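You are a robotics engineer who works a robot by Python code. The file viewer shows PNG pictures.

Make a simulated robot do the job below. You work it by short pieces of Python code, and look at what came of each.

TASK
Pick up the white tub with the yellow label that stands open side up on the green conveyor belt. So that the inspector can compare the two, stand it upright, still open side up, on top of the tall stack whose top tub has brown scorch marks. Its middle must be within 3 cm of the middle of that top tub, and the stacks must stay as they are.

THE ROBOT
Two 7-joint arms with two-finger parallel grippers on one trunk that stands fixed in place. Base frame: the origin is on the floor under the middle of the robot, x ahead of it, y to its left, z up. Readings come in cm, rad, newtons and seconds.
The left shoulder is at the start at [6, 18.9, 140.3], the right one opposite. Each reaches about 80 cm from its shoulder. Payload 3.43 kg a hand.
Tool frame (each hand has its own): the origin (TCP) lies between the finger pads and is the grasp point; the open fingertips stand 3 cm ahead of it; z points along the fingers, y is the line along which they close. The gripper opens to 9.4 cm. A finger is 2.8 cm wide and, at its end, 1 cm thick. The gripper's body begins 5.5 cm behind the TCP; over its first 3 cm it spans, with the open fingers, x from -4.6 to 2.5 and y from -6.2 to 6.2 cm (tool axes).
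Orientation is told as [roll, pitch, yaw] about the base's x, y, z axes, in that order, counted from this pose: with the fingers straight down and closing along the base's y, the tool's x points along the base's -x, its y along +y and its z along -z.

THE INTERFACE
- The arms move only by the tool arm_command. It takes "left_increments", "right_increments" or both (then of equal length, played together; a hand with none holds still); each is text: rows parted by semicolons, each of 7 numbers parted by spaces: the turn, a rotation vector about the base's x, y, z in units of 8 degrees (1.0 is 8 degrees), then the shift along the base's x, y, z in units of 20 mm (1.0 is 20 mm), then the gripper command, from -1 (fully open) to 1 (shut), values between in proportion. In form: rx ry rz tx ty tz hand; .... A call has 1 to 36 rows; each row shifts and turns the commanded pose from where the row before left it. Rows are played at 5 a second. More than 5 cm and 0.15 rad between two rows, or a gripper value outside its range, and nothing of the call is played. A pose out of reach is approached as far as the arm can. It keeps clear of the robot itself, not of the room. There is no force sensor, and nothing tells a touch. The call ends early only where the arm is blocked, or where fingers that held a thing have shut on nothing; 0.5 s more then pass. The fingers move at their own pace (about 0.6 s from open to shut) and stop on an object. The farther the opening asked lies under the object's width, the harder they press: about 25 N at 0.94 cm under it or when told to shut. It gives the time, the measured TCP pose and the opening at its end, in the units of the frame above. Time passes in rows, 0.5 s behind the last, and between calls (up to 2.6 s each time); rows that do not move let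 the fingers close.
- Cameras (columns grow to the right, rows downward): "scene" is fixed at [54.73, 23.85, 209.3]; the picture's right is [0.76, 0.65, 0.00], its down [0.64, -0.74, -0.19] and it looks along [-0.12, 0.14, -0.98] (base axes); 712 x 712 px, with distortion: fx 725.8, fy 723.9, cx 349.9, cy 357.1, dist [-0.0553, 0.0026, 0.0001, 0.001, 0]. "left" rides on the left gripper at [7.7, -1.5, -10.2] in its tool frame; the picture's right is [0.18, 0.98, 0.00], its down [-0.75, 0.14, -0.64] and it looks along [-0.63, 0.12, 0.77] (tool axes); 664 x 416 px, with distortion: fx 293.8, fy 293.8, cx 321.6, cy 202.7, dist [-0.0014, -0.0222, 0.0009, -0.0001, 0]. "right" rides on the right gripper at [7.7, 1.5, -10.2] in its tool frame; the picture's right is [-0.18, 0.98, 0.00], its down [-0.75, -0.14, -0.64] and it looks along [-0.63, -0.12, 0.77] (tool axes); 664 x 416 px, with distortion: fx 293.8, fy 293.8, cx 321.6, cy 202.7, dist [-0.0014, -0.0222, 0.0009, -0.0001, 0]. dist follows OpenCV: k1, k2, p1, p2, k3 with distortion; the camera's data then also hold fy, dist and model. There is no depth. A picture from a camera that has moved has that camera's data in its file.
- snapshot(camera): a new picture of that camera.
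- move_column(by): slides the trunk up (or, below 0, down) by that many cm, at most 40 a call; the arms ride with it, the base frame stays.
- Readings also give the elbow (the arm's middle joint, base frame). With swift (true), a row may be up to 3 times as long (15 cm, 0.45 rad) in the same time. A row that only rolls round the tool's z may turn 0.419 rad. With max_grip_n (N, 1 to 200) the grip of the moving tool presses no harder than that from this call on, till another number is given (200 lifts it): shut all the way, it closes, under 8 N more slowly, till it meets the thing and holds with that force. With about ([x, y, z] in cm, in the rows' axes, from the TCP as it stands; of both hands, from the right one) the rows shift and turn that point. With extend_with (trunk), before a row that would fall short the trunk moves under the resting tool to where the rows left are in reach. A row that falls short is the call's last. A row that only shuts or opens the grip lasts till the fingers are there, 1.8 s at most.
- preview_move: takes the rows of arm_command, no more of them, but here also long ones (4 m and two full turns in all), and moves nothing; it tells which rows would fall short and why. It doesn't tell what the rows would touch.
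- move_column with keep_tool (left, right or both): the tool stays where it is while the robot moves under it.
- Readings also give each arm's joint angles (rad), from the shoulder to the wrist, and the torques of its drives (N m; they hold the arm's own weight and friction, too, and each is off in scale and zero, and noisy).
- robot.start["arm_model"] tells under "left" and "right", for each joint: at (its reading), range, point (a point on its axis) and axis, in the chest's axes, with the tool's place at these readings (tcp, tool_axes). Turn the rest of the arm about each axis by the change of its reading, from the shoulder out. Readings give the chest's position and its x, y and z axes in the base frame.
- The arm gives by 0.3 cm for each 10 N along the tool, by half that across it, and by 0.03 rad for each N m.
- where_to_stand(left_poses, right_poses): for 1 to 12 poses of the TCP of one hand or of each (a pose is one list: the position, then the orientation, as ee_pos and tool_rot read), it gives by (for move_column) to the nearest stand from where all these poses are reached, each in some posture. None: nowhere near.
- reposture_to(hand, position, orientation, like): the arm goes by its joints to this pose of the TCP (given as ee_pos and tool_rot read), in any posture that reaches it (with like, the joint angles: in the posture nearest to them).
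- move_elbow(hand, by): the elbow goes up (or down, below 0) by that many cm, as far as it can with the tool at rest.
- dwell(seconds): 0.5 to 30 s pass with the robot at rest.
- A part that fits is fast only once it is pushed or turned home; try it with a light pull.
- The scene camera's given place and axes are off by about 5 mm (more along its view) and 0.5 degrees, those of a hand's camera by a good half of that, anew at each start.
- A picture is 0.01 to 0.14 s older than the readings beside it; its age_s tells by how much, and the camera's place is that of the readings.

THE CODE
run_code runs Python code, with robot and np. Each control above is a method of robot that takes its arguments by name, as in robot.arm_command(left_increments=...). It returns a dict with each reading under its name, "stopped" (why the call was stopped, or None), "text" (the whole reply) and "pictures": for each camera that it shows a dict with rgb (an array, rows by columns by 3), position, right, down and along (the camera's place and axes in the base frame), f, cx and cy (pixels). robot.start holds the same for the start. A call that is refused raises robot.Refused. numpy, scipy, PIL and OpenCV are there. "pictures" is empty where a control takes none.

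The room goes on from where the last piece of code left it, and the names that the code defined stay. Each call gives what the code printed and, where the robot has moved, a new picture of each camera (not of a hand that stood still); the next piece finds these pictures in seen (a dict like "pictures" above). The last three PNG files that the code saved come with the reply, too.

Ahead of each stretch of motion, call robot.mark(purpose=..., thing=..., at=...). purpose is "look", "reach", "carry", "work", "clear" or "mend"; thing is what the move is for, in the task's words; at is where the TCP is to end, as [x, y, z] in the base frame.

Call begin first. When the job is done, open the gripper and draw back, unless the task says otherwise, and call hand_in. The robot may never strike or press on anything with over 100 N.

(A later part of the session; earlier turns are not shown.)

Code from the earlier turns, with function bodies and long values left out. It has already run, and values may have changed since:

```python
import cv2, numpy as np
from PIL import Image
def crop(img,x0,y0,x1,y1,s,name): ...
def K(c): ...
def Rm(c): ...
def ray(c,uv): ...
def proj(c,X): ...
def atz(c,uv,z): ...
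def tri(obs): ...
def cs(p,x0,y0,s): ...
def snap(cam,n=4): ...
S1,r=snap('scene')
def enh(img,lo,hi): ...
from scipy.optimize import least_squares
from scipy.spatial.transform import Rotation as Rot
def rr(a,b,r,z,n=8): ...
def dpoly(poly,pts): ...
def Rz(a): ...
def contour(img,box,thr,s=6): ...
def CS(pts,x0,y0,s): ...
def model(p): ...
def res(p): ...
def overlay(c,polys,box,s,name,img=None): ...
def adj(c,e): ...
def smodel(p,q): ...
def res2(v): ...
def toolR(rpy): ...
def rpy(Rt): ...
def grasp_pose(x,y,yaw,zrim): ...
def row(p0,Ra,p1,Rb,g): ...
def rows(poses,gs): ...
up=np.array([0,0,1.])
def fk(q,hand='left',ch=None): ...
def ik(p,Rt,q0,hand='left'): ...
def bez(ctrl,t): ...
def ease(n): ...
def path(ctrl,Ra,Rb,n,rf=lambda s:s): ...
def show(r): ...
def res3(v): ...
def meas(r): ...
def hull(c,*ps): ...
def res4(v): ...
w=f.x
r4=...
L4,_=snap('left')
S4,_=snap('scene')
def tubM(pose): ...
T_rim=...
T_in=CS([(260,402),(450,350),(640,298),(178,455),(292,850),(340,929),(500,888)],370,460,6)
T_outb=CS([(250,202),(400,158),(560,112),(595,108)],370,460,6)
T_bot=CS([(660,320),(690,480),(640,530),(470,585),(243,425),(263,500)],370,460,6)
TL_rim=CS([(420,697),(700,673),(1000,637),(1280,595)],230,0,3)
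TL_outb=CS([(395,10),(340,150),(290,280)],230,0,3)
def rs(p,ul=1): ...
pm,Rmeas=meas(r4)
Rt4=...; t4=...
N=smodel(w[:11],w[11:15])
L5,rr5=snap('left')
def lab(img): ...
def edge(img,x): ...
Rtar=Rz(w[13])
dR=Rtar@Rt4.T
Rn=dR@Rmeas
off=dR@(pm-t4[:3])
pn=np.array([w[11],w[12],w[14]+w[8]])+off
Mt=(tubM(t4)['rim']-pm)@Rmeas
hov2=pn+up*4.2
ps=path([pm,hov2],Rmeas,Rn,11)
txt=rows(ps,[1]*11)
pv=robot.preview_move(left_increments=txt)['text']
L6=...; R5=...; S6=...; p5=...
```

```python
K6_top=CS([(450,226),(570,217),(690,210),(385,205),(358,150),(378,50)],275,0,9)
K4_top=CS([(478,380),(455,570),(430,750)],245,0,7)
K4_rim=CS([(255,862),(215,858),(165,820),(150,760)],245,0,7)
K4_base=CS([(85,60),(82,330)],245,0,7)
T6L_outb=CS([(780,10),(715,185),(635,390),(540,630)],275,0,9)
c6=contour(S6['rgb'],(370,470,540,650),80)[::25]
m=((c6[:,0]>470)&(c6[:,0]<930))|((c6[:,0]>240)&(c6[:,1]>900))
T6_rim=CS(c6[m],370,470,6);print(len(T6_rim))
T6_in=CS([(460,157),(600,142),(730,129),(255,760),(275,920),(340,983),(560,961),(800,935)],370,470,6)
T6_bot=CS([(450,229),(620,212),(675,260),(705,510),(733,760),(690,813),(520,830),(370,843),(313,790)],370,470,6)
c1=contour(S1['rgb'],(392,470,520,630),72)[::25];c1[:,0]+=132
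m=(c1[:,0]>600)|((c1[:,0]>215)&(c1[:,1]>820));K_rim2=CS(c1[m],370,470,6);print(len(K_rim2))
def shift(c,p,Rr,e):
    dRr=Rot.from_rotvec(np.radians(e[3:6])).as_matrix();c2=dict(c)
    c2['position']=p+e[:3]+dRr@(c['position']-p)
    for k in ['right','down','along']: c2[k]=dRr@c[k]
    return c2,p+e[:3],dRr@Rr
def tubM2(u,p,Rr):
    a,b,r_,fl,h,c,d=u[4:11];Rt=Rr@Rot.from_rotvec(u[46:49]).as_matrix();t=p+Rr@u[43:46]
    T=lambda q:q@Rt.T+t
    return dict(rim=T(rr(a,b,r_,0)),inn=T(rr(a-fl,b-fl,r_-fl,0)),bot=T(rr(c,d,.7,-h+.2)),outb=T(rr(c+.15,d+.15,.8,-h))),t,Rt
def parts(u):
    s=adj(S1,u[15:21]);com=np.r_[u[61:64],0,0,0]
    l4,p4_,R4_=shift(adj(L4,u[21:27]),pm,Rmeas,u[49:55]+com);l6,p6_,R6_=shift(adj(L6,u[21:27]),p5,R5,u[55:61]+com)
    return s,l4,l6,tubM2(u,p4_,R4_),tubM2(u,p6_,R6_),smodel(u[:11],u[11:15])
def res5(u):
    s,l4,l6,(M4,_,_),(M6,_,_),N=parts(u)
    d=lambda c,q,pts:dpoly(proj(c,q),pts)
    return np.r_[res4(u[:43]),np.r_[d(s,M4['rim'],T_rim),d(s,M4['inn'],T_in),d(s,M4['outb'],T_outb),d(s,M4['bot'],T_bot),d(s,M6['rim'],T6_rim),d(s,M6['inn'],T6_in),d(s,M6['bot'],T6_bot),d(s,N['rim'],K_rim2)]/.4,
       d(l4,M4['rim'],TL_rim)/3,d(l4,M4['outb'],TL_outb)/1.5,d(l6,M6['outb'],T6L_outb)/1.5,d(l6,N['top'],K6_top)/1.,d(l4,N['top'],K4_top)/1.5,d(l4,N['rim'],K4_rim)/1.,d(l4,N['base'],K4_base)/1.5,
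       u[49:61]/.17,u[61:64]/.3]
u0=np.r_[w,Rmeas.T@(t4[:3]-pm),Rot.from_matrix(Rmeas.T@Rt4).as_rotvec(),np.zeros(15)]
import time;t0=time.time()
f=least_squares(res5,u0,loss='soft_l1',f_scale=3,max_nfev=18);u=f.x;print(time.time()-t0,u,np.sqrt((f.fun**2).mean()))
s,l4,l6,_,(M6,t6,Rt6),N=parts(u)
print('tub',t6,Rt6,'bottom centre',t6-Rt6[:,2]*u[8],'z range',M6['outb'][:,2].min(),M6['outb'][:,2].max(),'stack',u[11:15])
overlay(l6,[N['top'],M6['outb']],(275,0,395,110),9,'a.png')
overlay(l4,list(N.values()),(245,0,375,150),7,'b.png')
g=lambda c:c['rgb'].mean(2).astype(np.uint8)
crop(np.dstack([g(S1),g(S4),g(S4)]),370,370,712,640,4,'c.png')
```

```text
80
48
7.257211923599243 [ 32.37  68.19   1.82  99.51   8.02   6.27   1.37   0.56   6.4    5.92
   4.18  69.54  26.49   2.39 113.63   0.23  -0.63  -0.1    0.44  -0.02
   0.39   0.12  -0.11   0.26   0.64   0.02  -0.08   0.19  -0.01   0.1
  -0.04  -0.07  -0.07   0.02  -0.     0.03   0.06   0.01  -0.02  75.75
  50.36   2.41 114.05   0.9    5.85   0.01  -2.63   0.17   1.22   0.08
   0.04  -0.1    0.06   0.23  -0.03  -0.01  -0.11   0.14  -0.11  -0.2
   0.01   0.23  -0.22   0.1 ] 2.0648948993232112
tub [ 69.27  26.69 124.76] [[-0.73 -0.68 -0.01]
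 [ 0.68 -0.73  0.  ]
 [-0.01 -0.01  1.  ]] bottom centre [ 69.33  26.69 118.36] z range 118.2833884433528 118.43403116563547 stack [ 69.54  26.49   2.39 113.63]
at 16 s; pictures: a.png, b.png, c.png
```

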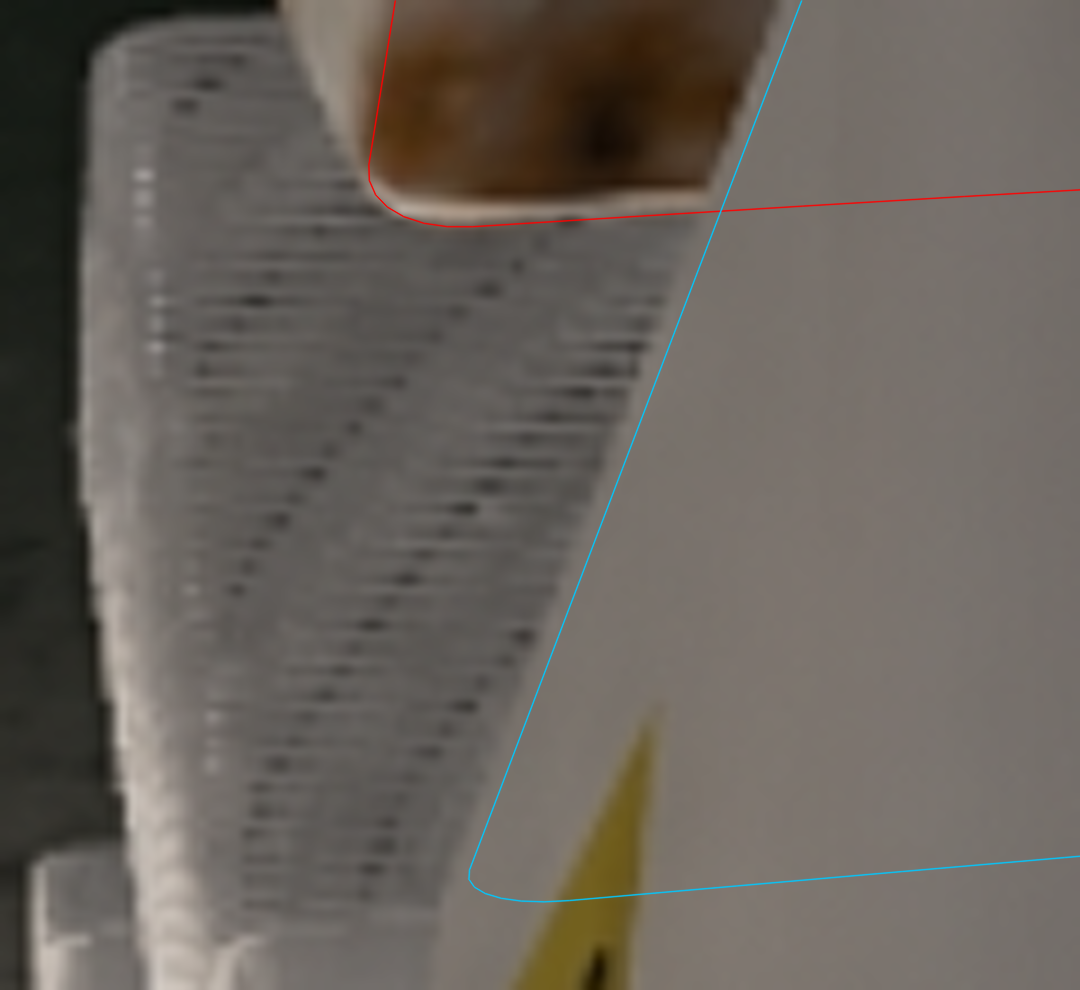

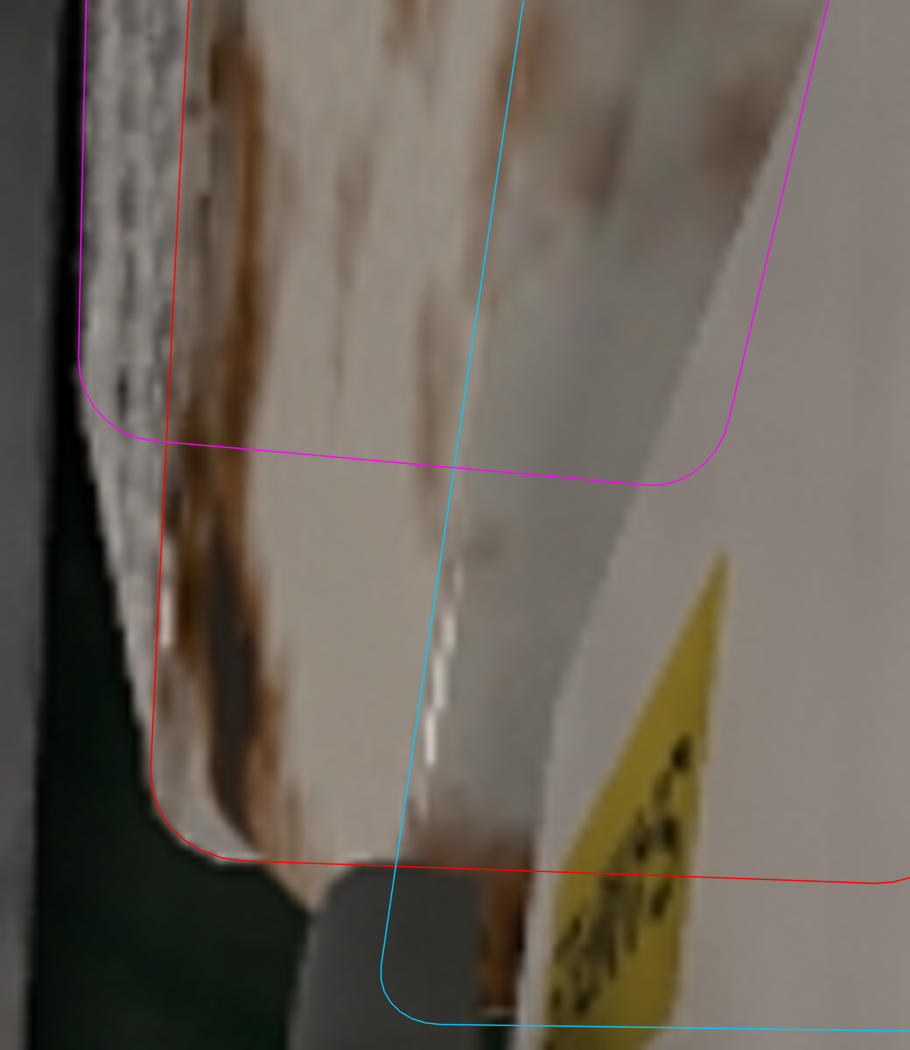

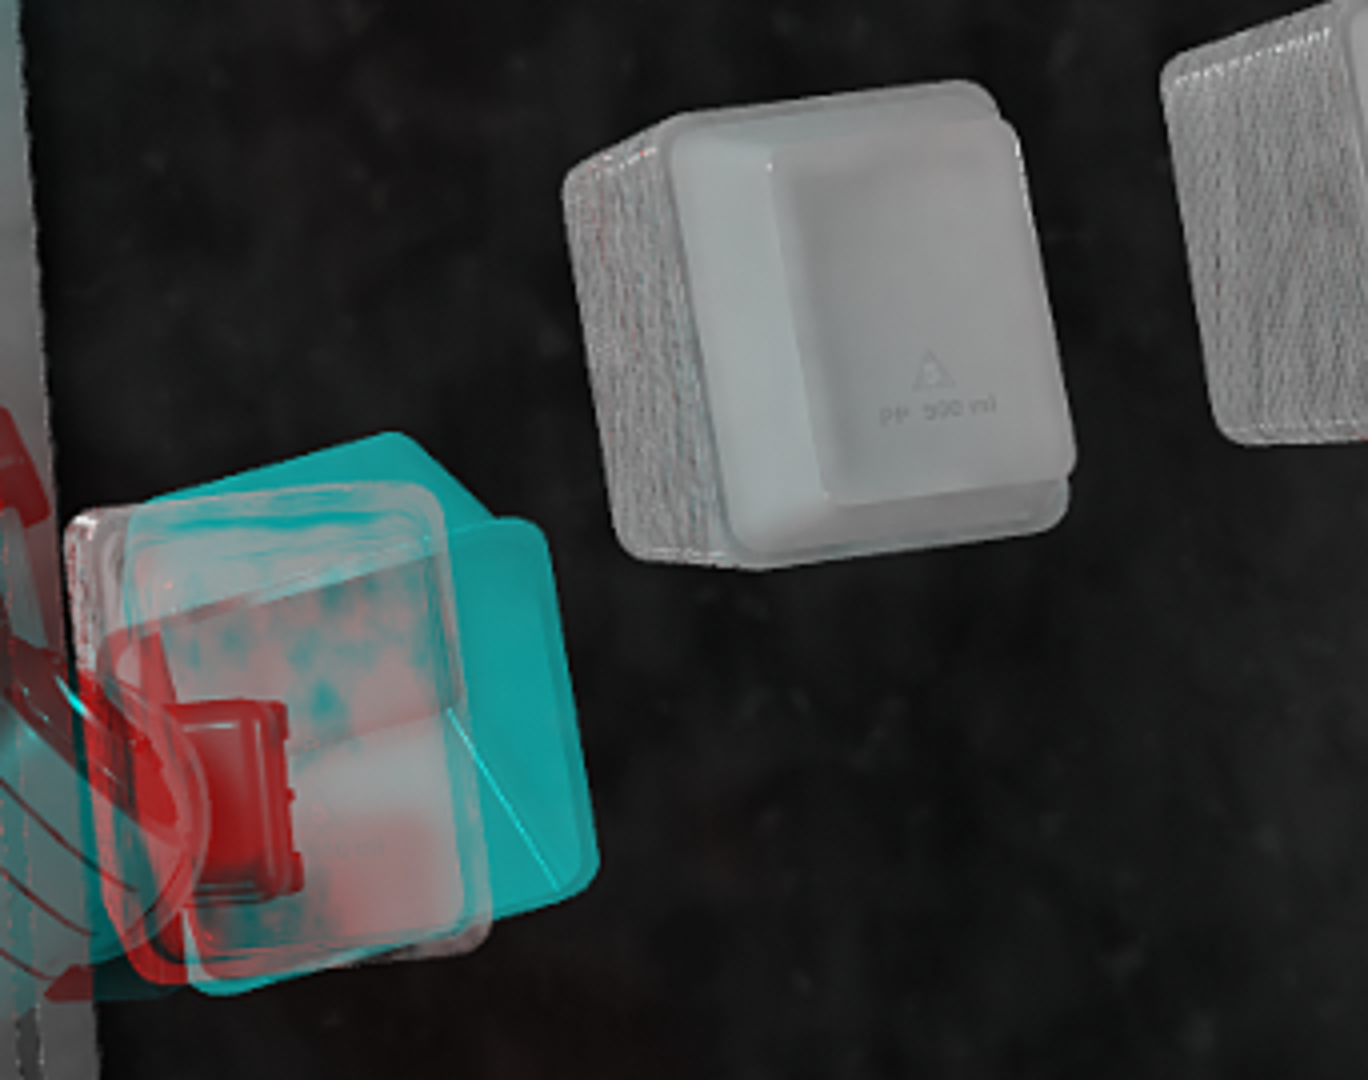

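```python
tgt=p5+np.array([.2,-.2,-4.7])
ss=[0,.08,.26,.5,.72,.87,.96,1]
ps=[(p5+(tgt-p5)*s_,R5) for s_ in ss]
robot.mark(purpose='carry',thing='white tub with the yellow label',at=[float(x) for x in tgt])
r6=r=robot.arm_command(left_increments=rows(ps,[1]*7));show(r)
L7,_=snap('left');S7,_=snap('scene')
p6,R6=meas(r6)
l7,p7_,R7_=shift(adj(L7,u[21:27]),p6,R6,u[55:61]+np.r_[u[61:64],0,0,0])
M7,t7,Rt7=tubM2(u,p7_,R7_);print(t7-Rt7[:,2]*u[8])
overlay(l7,[N['top'],M7['outb']],(275,0,395,110),9,'a.png',enh(L7['rgb'],10,170))
overlay(adj(S7,u[15:21]),list(M7.values())+[N['rim'],N['base']],(370,470,540,650),6,'b.png')
```

```text
stopped None
clock 17.7
left_ee_pos [65.57, 22.05, 118.99]
left_tool_rot [0.407, -0.83, -1.066]
left_finger_gap 0.95
left_joint angles [0.243, 0.859, 0.433, 1.222, 1.73, 0.592, -2.66]
left_joint torques [0.21, -18.79, -11.91, -4.47, 0.57, 0.79, -0.06]
chest position [0.18, 0.03, 140.29]
[ 69.44  26.34 113.73]
at 18 s; pictures: scene, left, a.png, b.png
```

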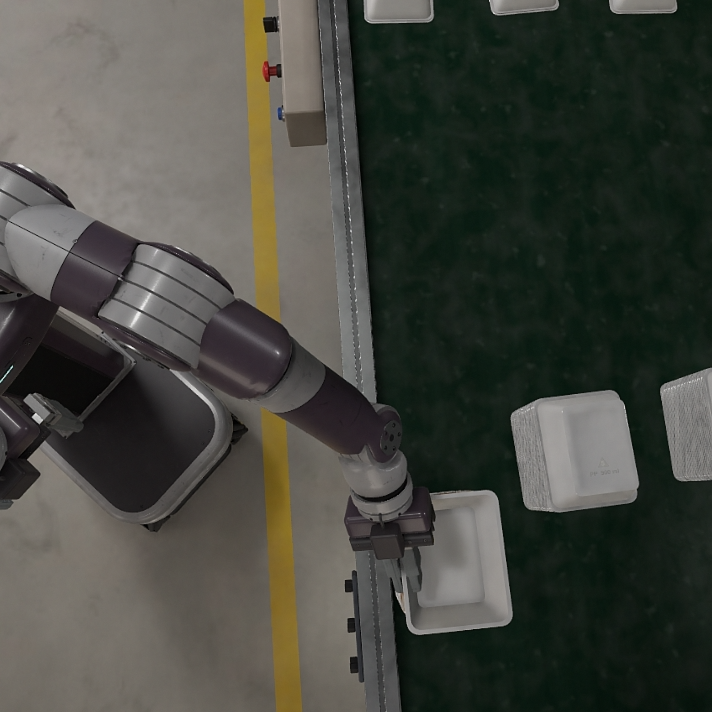

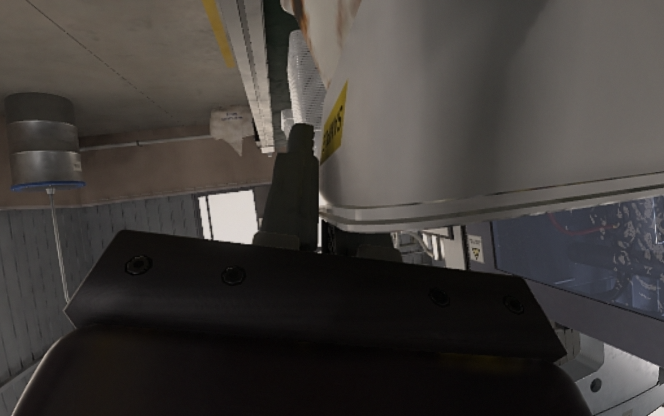

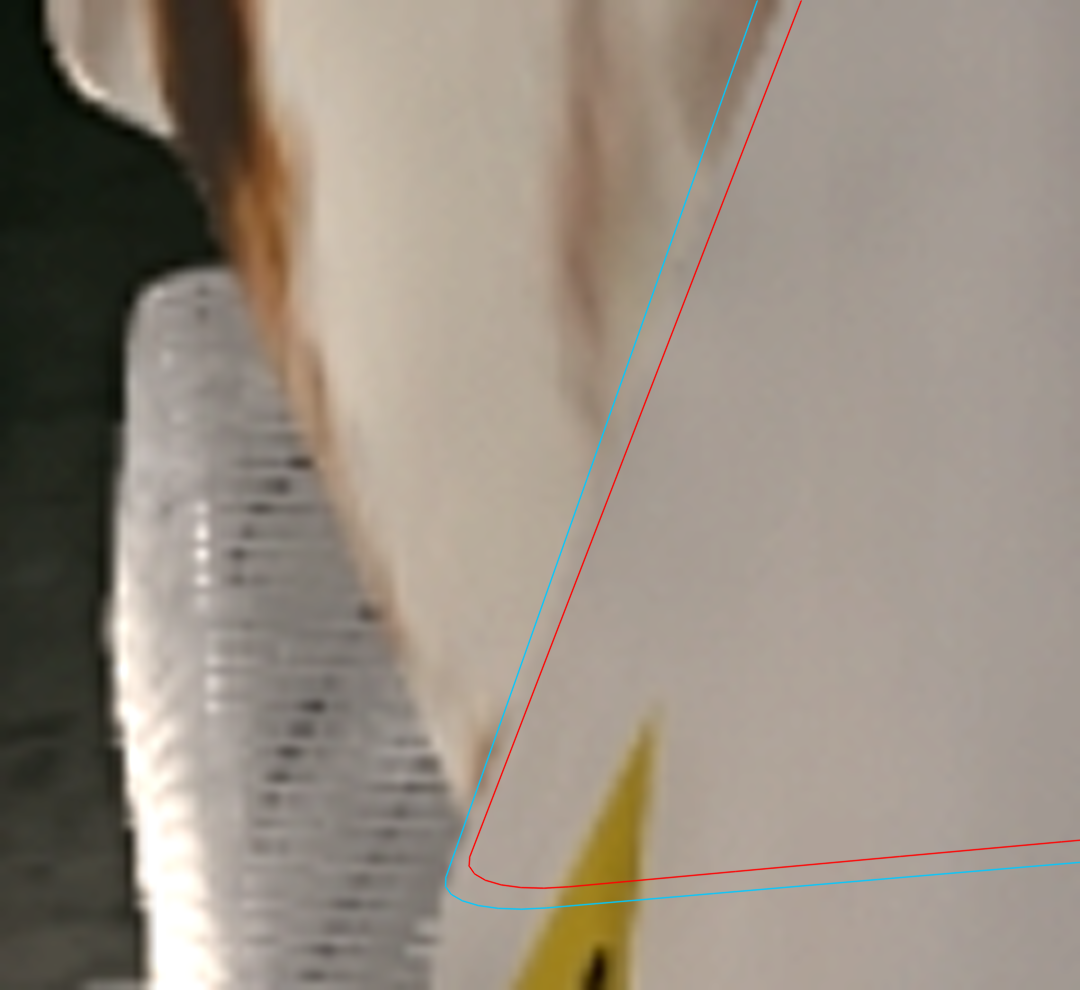

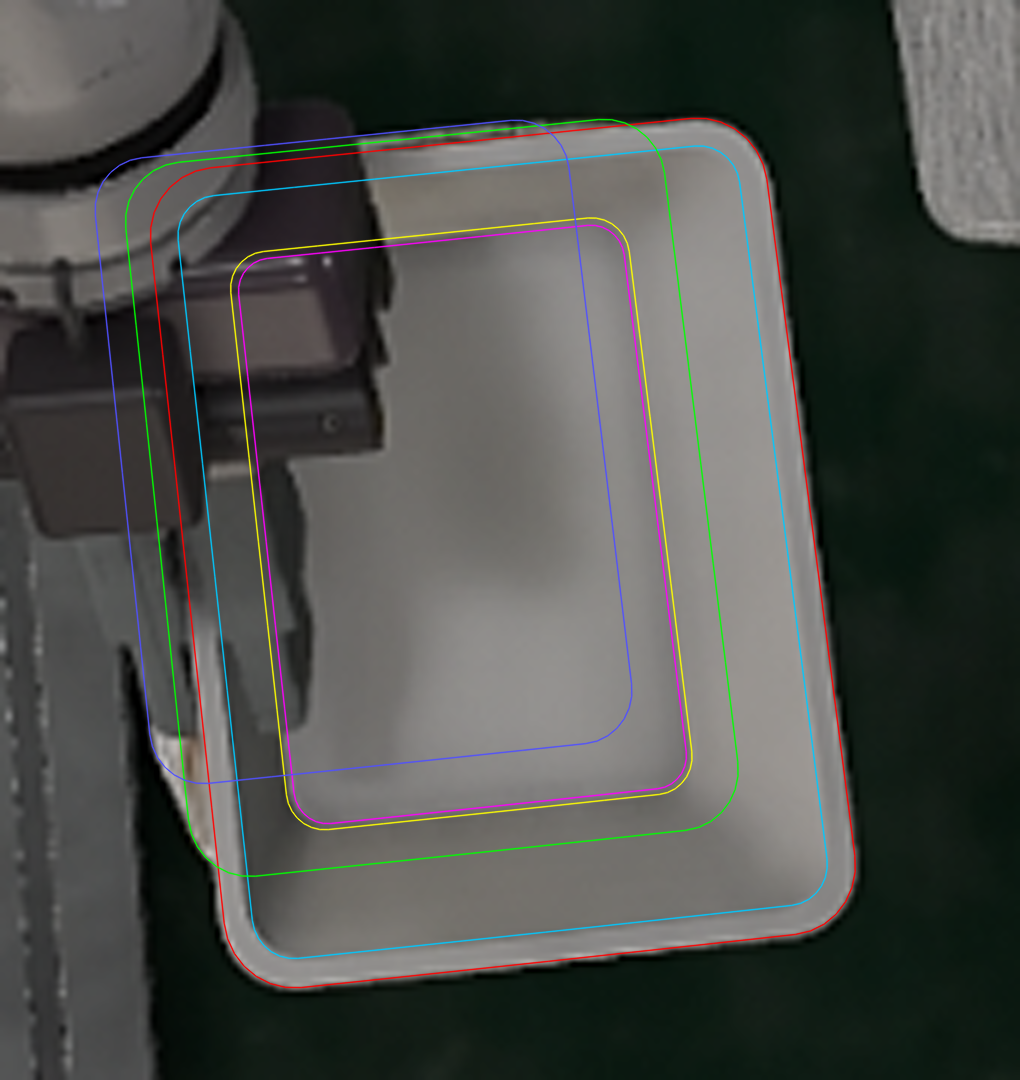

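```python
back=R6@np.array([-.42,0,-.91]);end=p6+back*14
ps=path([p6,end],R6,R6,9)
print(robot.preview_move(left_increments=rows(ps,[.1]*9))['text'],end)
robot.mark(purpose='clear',thing='white tub with the yellow label',at=[float(x) for x in end])
r7=r=robot.arm_command(left_increments='0 0 0 0 0 0 0.1');show(r)
S8,_=snap('scene')
overlay(adj(S8,u[15:21]),list(M7.values())+[N['rim'],N['base']],(370,470,540,650),6,'b.png')
```

```text
every row is in reach [ 58.9   23.69 131.22]
stopped None
clock 18.3
left_ee_pos [65.55, 22.03, 118.98]
left_tool_rot [0.404, -0.83, -1.063]
left_finger_gap 4.29
left_joint angles [0.243, 0.86, 0.433, 1.222, 1.73, 0.592, -2.658]
left_joint torques [0.21, -18.33, -11.7, -4.21, 0.52, 0.73, -0.06]
chest position [0.18, 0.03, 140.29]
at 18 s; pictures: scene, left, b.png
```

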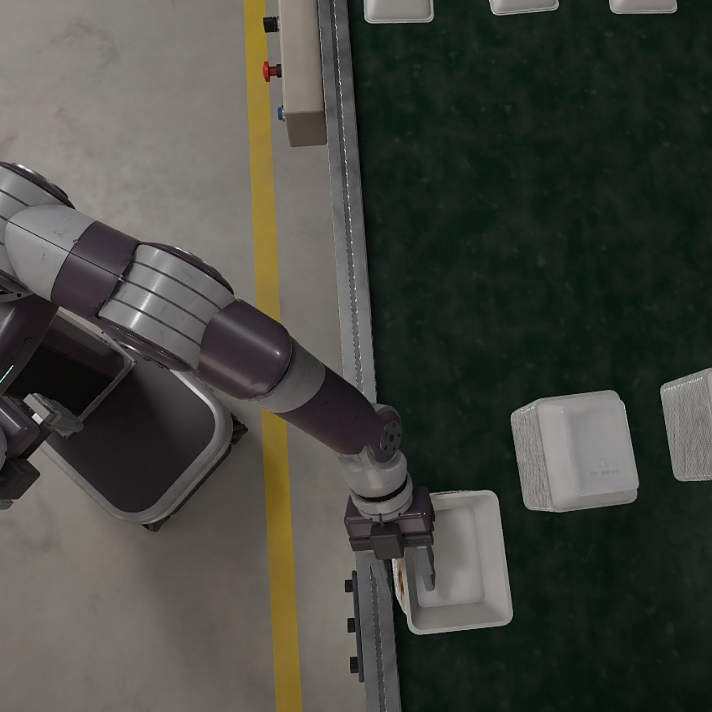

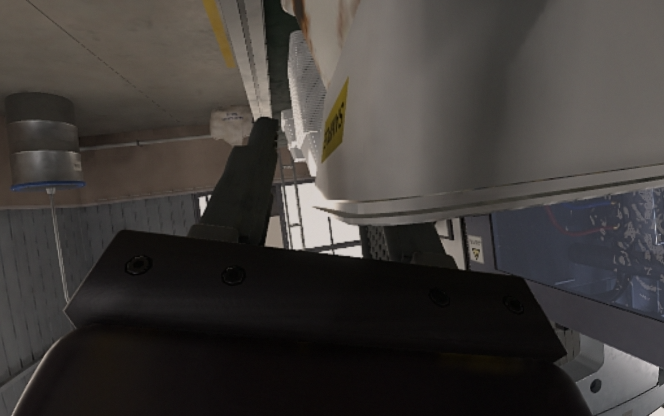

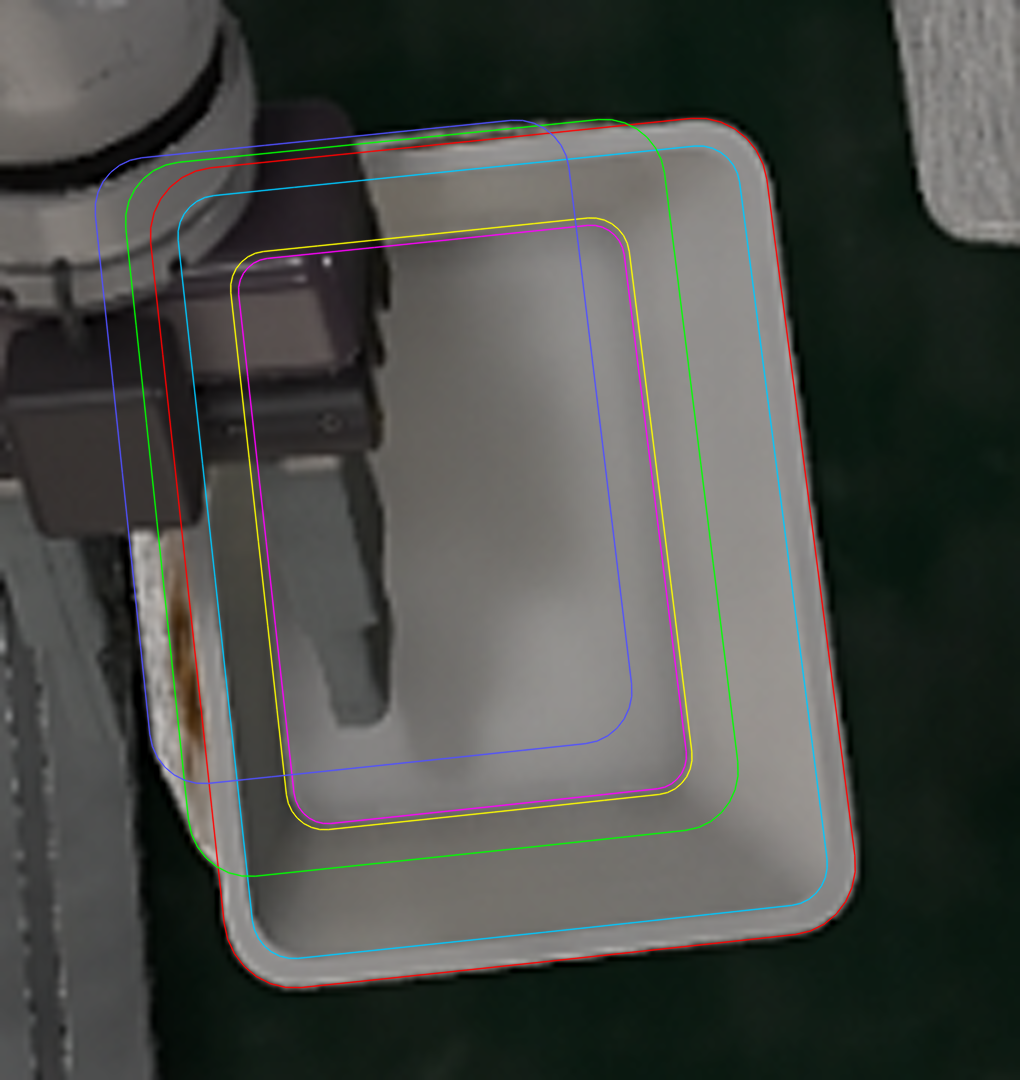

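```python
end=p6+back*17+np.array([-2,0,0])
ps=path([p6,p6+back*11,end],R6,R6,10)
txt=rows(ps,[.1,.1,.1,.1,0,-.3,-.6,-1,-1,-1])
pv=robot.preview_move(left_increments=txt)['text'];print(pv,end)
if pv.startswith('every'):
    robot.mark(purpose='clear',thing='white tub with the yellow label',at=[float(x) for x in end])
    r8=r=robot.arm_command(left_increments=txt);show(r)
    S9,_=snap('scene');s9=adj(S9,u[15:21])
    c9=contour(S9['rgb'],(402,470,520,650),80)[::25];c9[:,0]+=192
    m=(c9[:,0]>660)|((c9[:,0]>230)&(c9[:,1]>920));pts=CS(c9[m],370,470,6)
    f=least_squares(lambda q:dpoly(proj(s9,rr(*u[4:7],0)@Rz(q[3]).T+q[:3]),pts),[*t7,u[13]],loss='soft_l1')
    print('tub rim',f.x,'stack',u[11:15],'offset',np.linalg.norm(f.x[:2]-u[11:13]),np.abs(f.fun).mean())
    overlay(s9,list(M7.values())+[N['rim'],N['base']],(370,470,540,650),6,'b.png')
    Image.fromarray(np.dstack([g(S1),g(S9),g(S9)])).save('a.png')
```

```text
every row is in reach [ 55.47  24.05 133.85]
stopped None
clock 20.7
left_ee_pos [55.52, 24.05, 133.73]
left_tool_rot [0.401, -0.828, -1.062]
left_finger_gap 9.39
left_joint angles [0.356, 0.293, 0.45, 1.686, 1.51, 0.656, -2.501]
left_joint torques [0.48, -12.67, -10.98, -4.84, 0.55, 0.69, 0.01]
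chest position [0.25, 0.07, 140.36]
tub rim [ 69.53  26.39 119.83   2.39] stack [ 69.54  26.49   2.39 113.63] offset 0.10352679936060732 0.20284039042900598
at 21 s; pictures: scene, left, b.png, a.png
```

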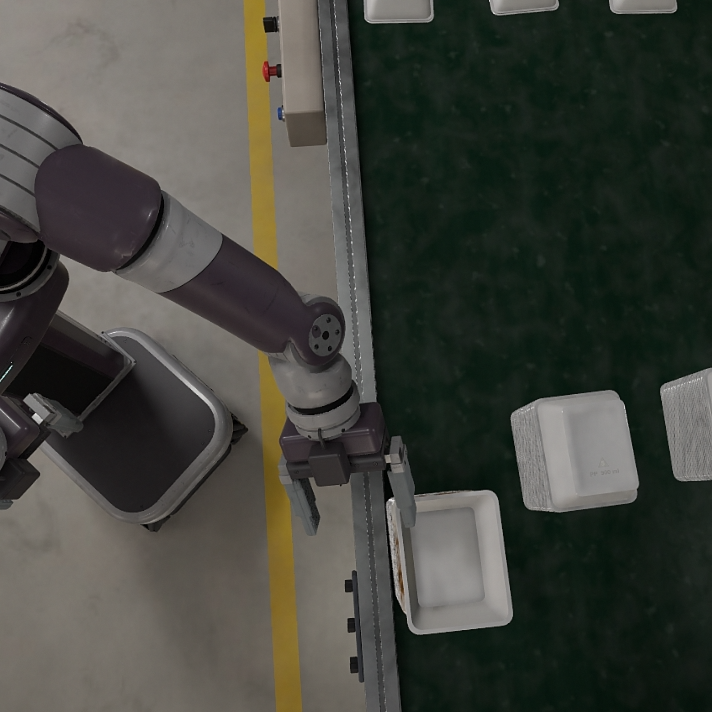

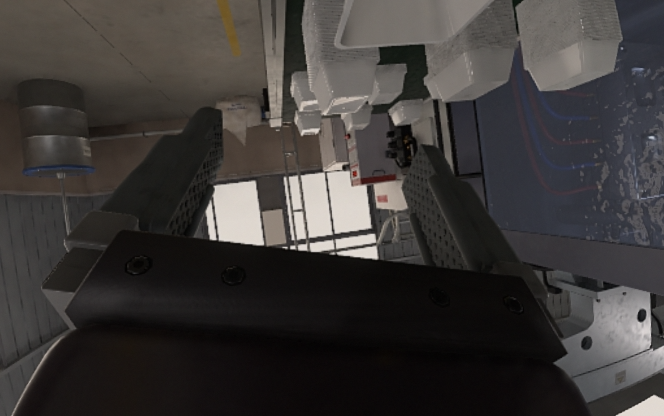

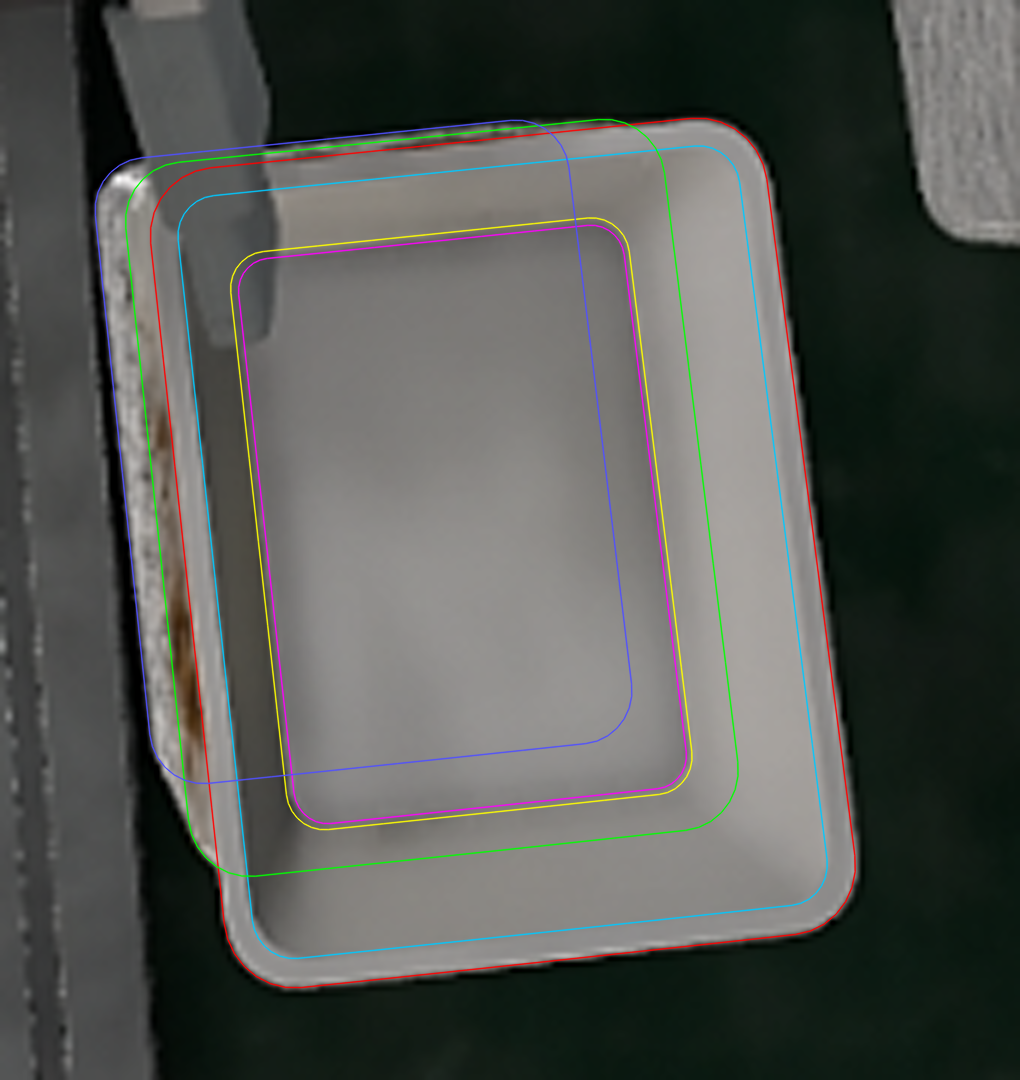

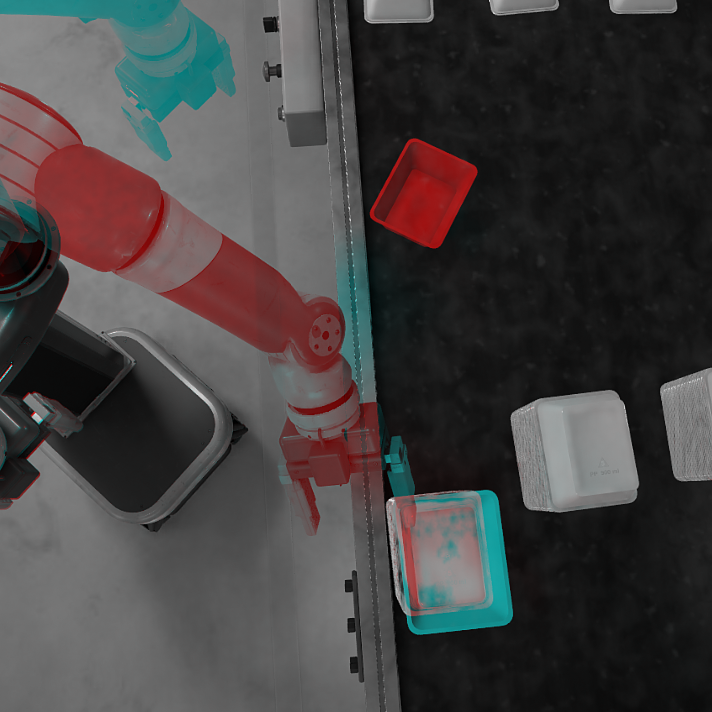

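Request:
hand_in()

```text
Handed in.
```

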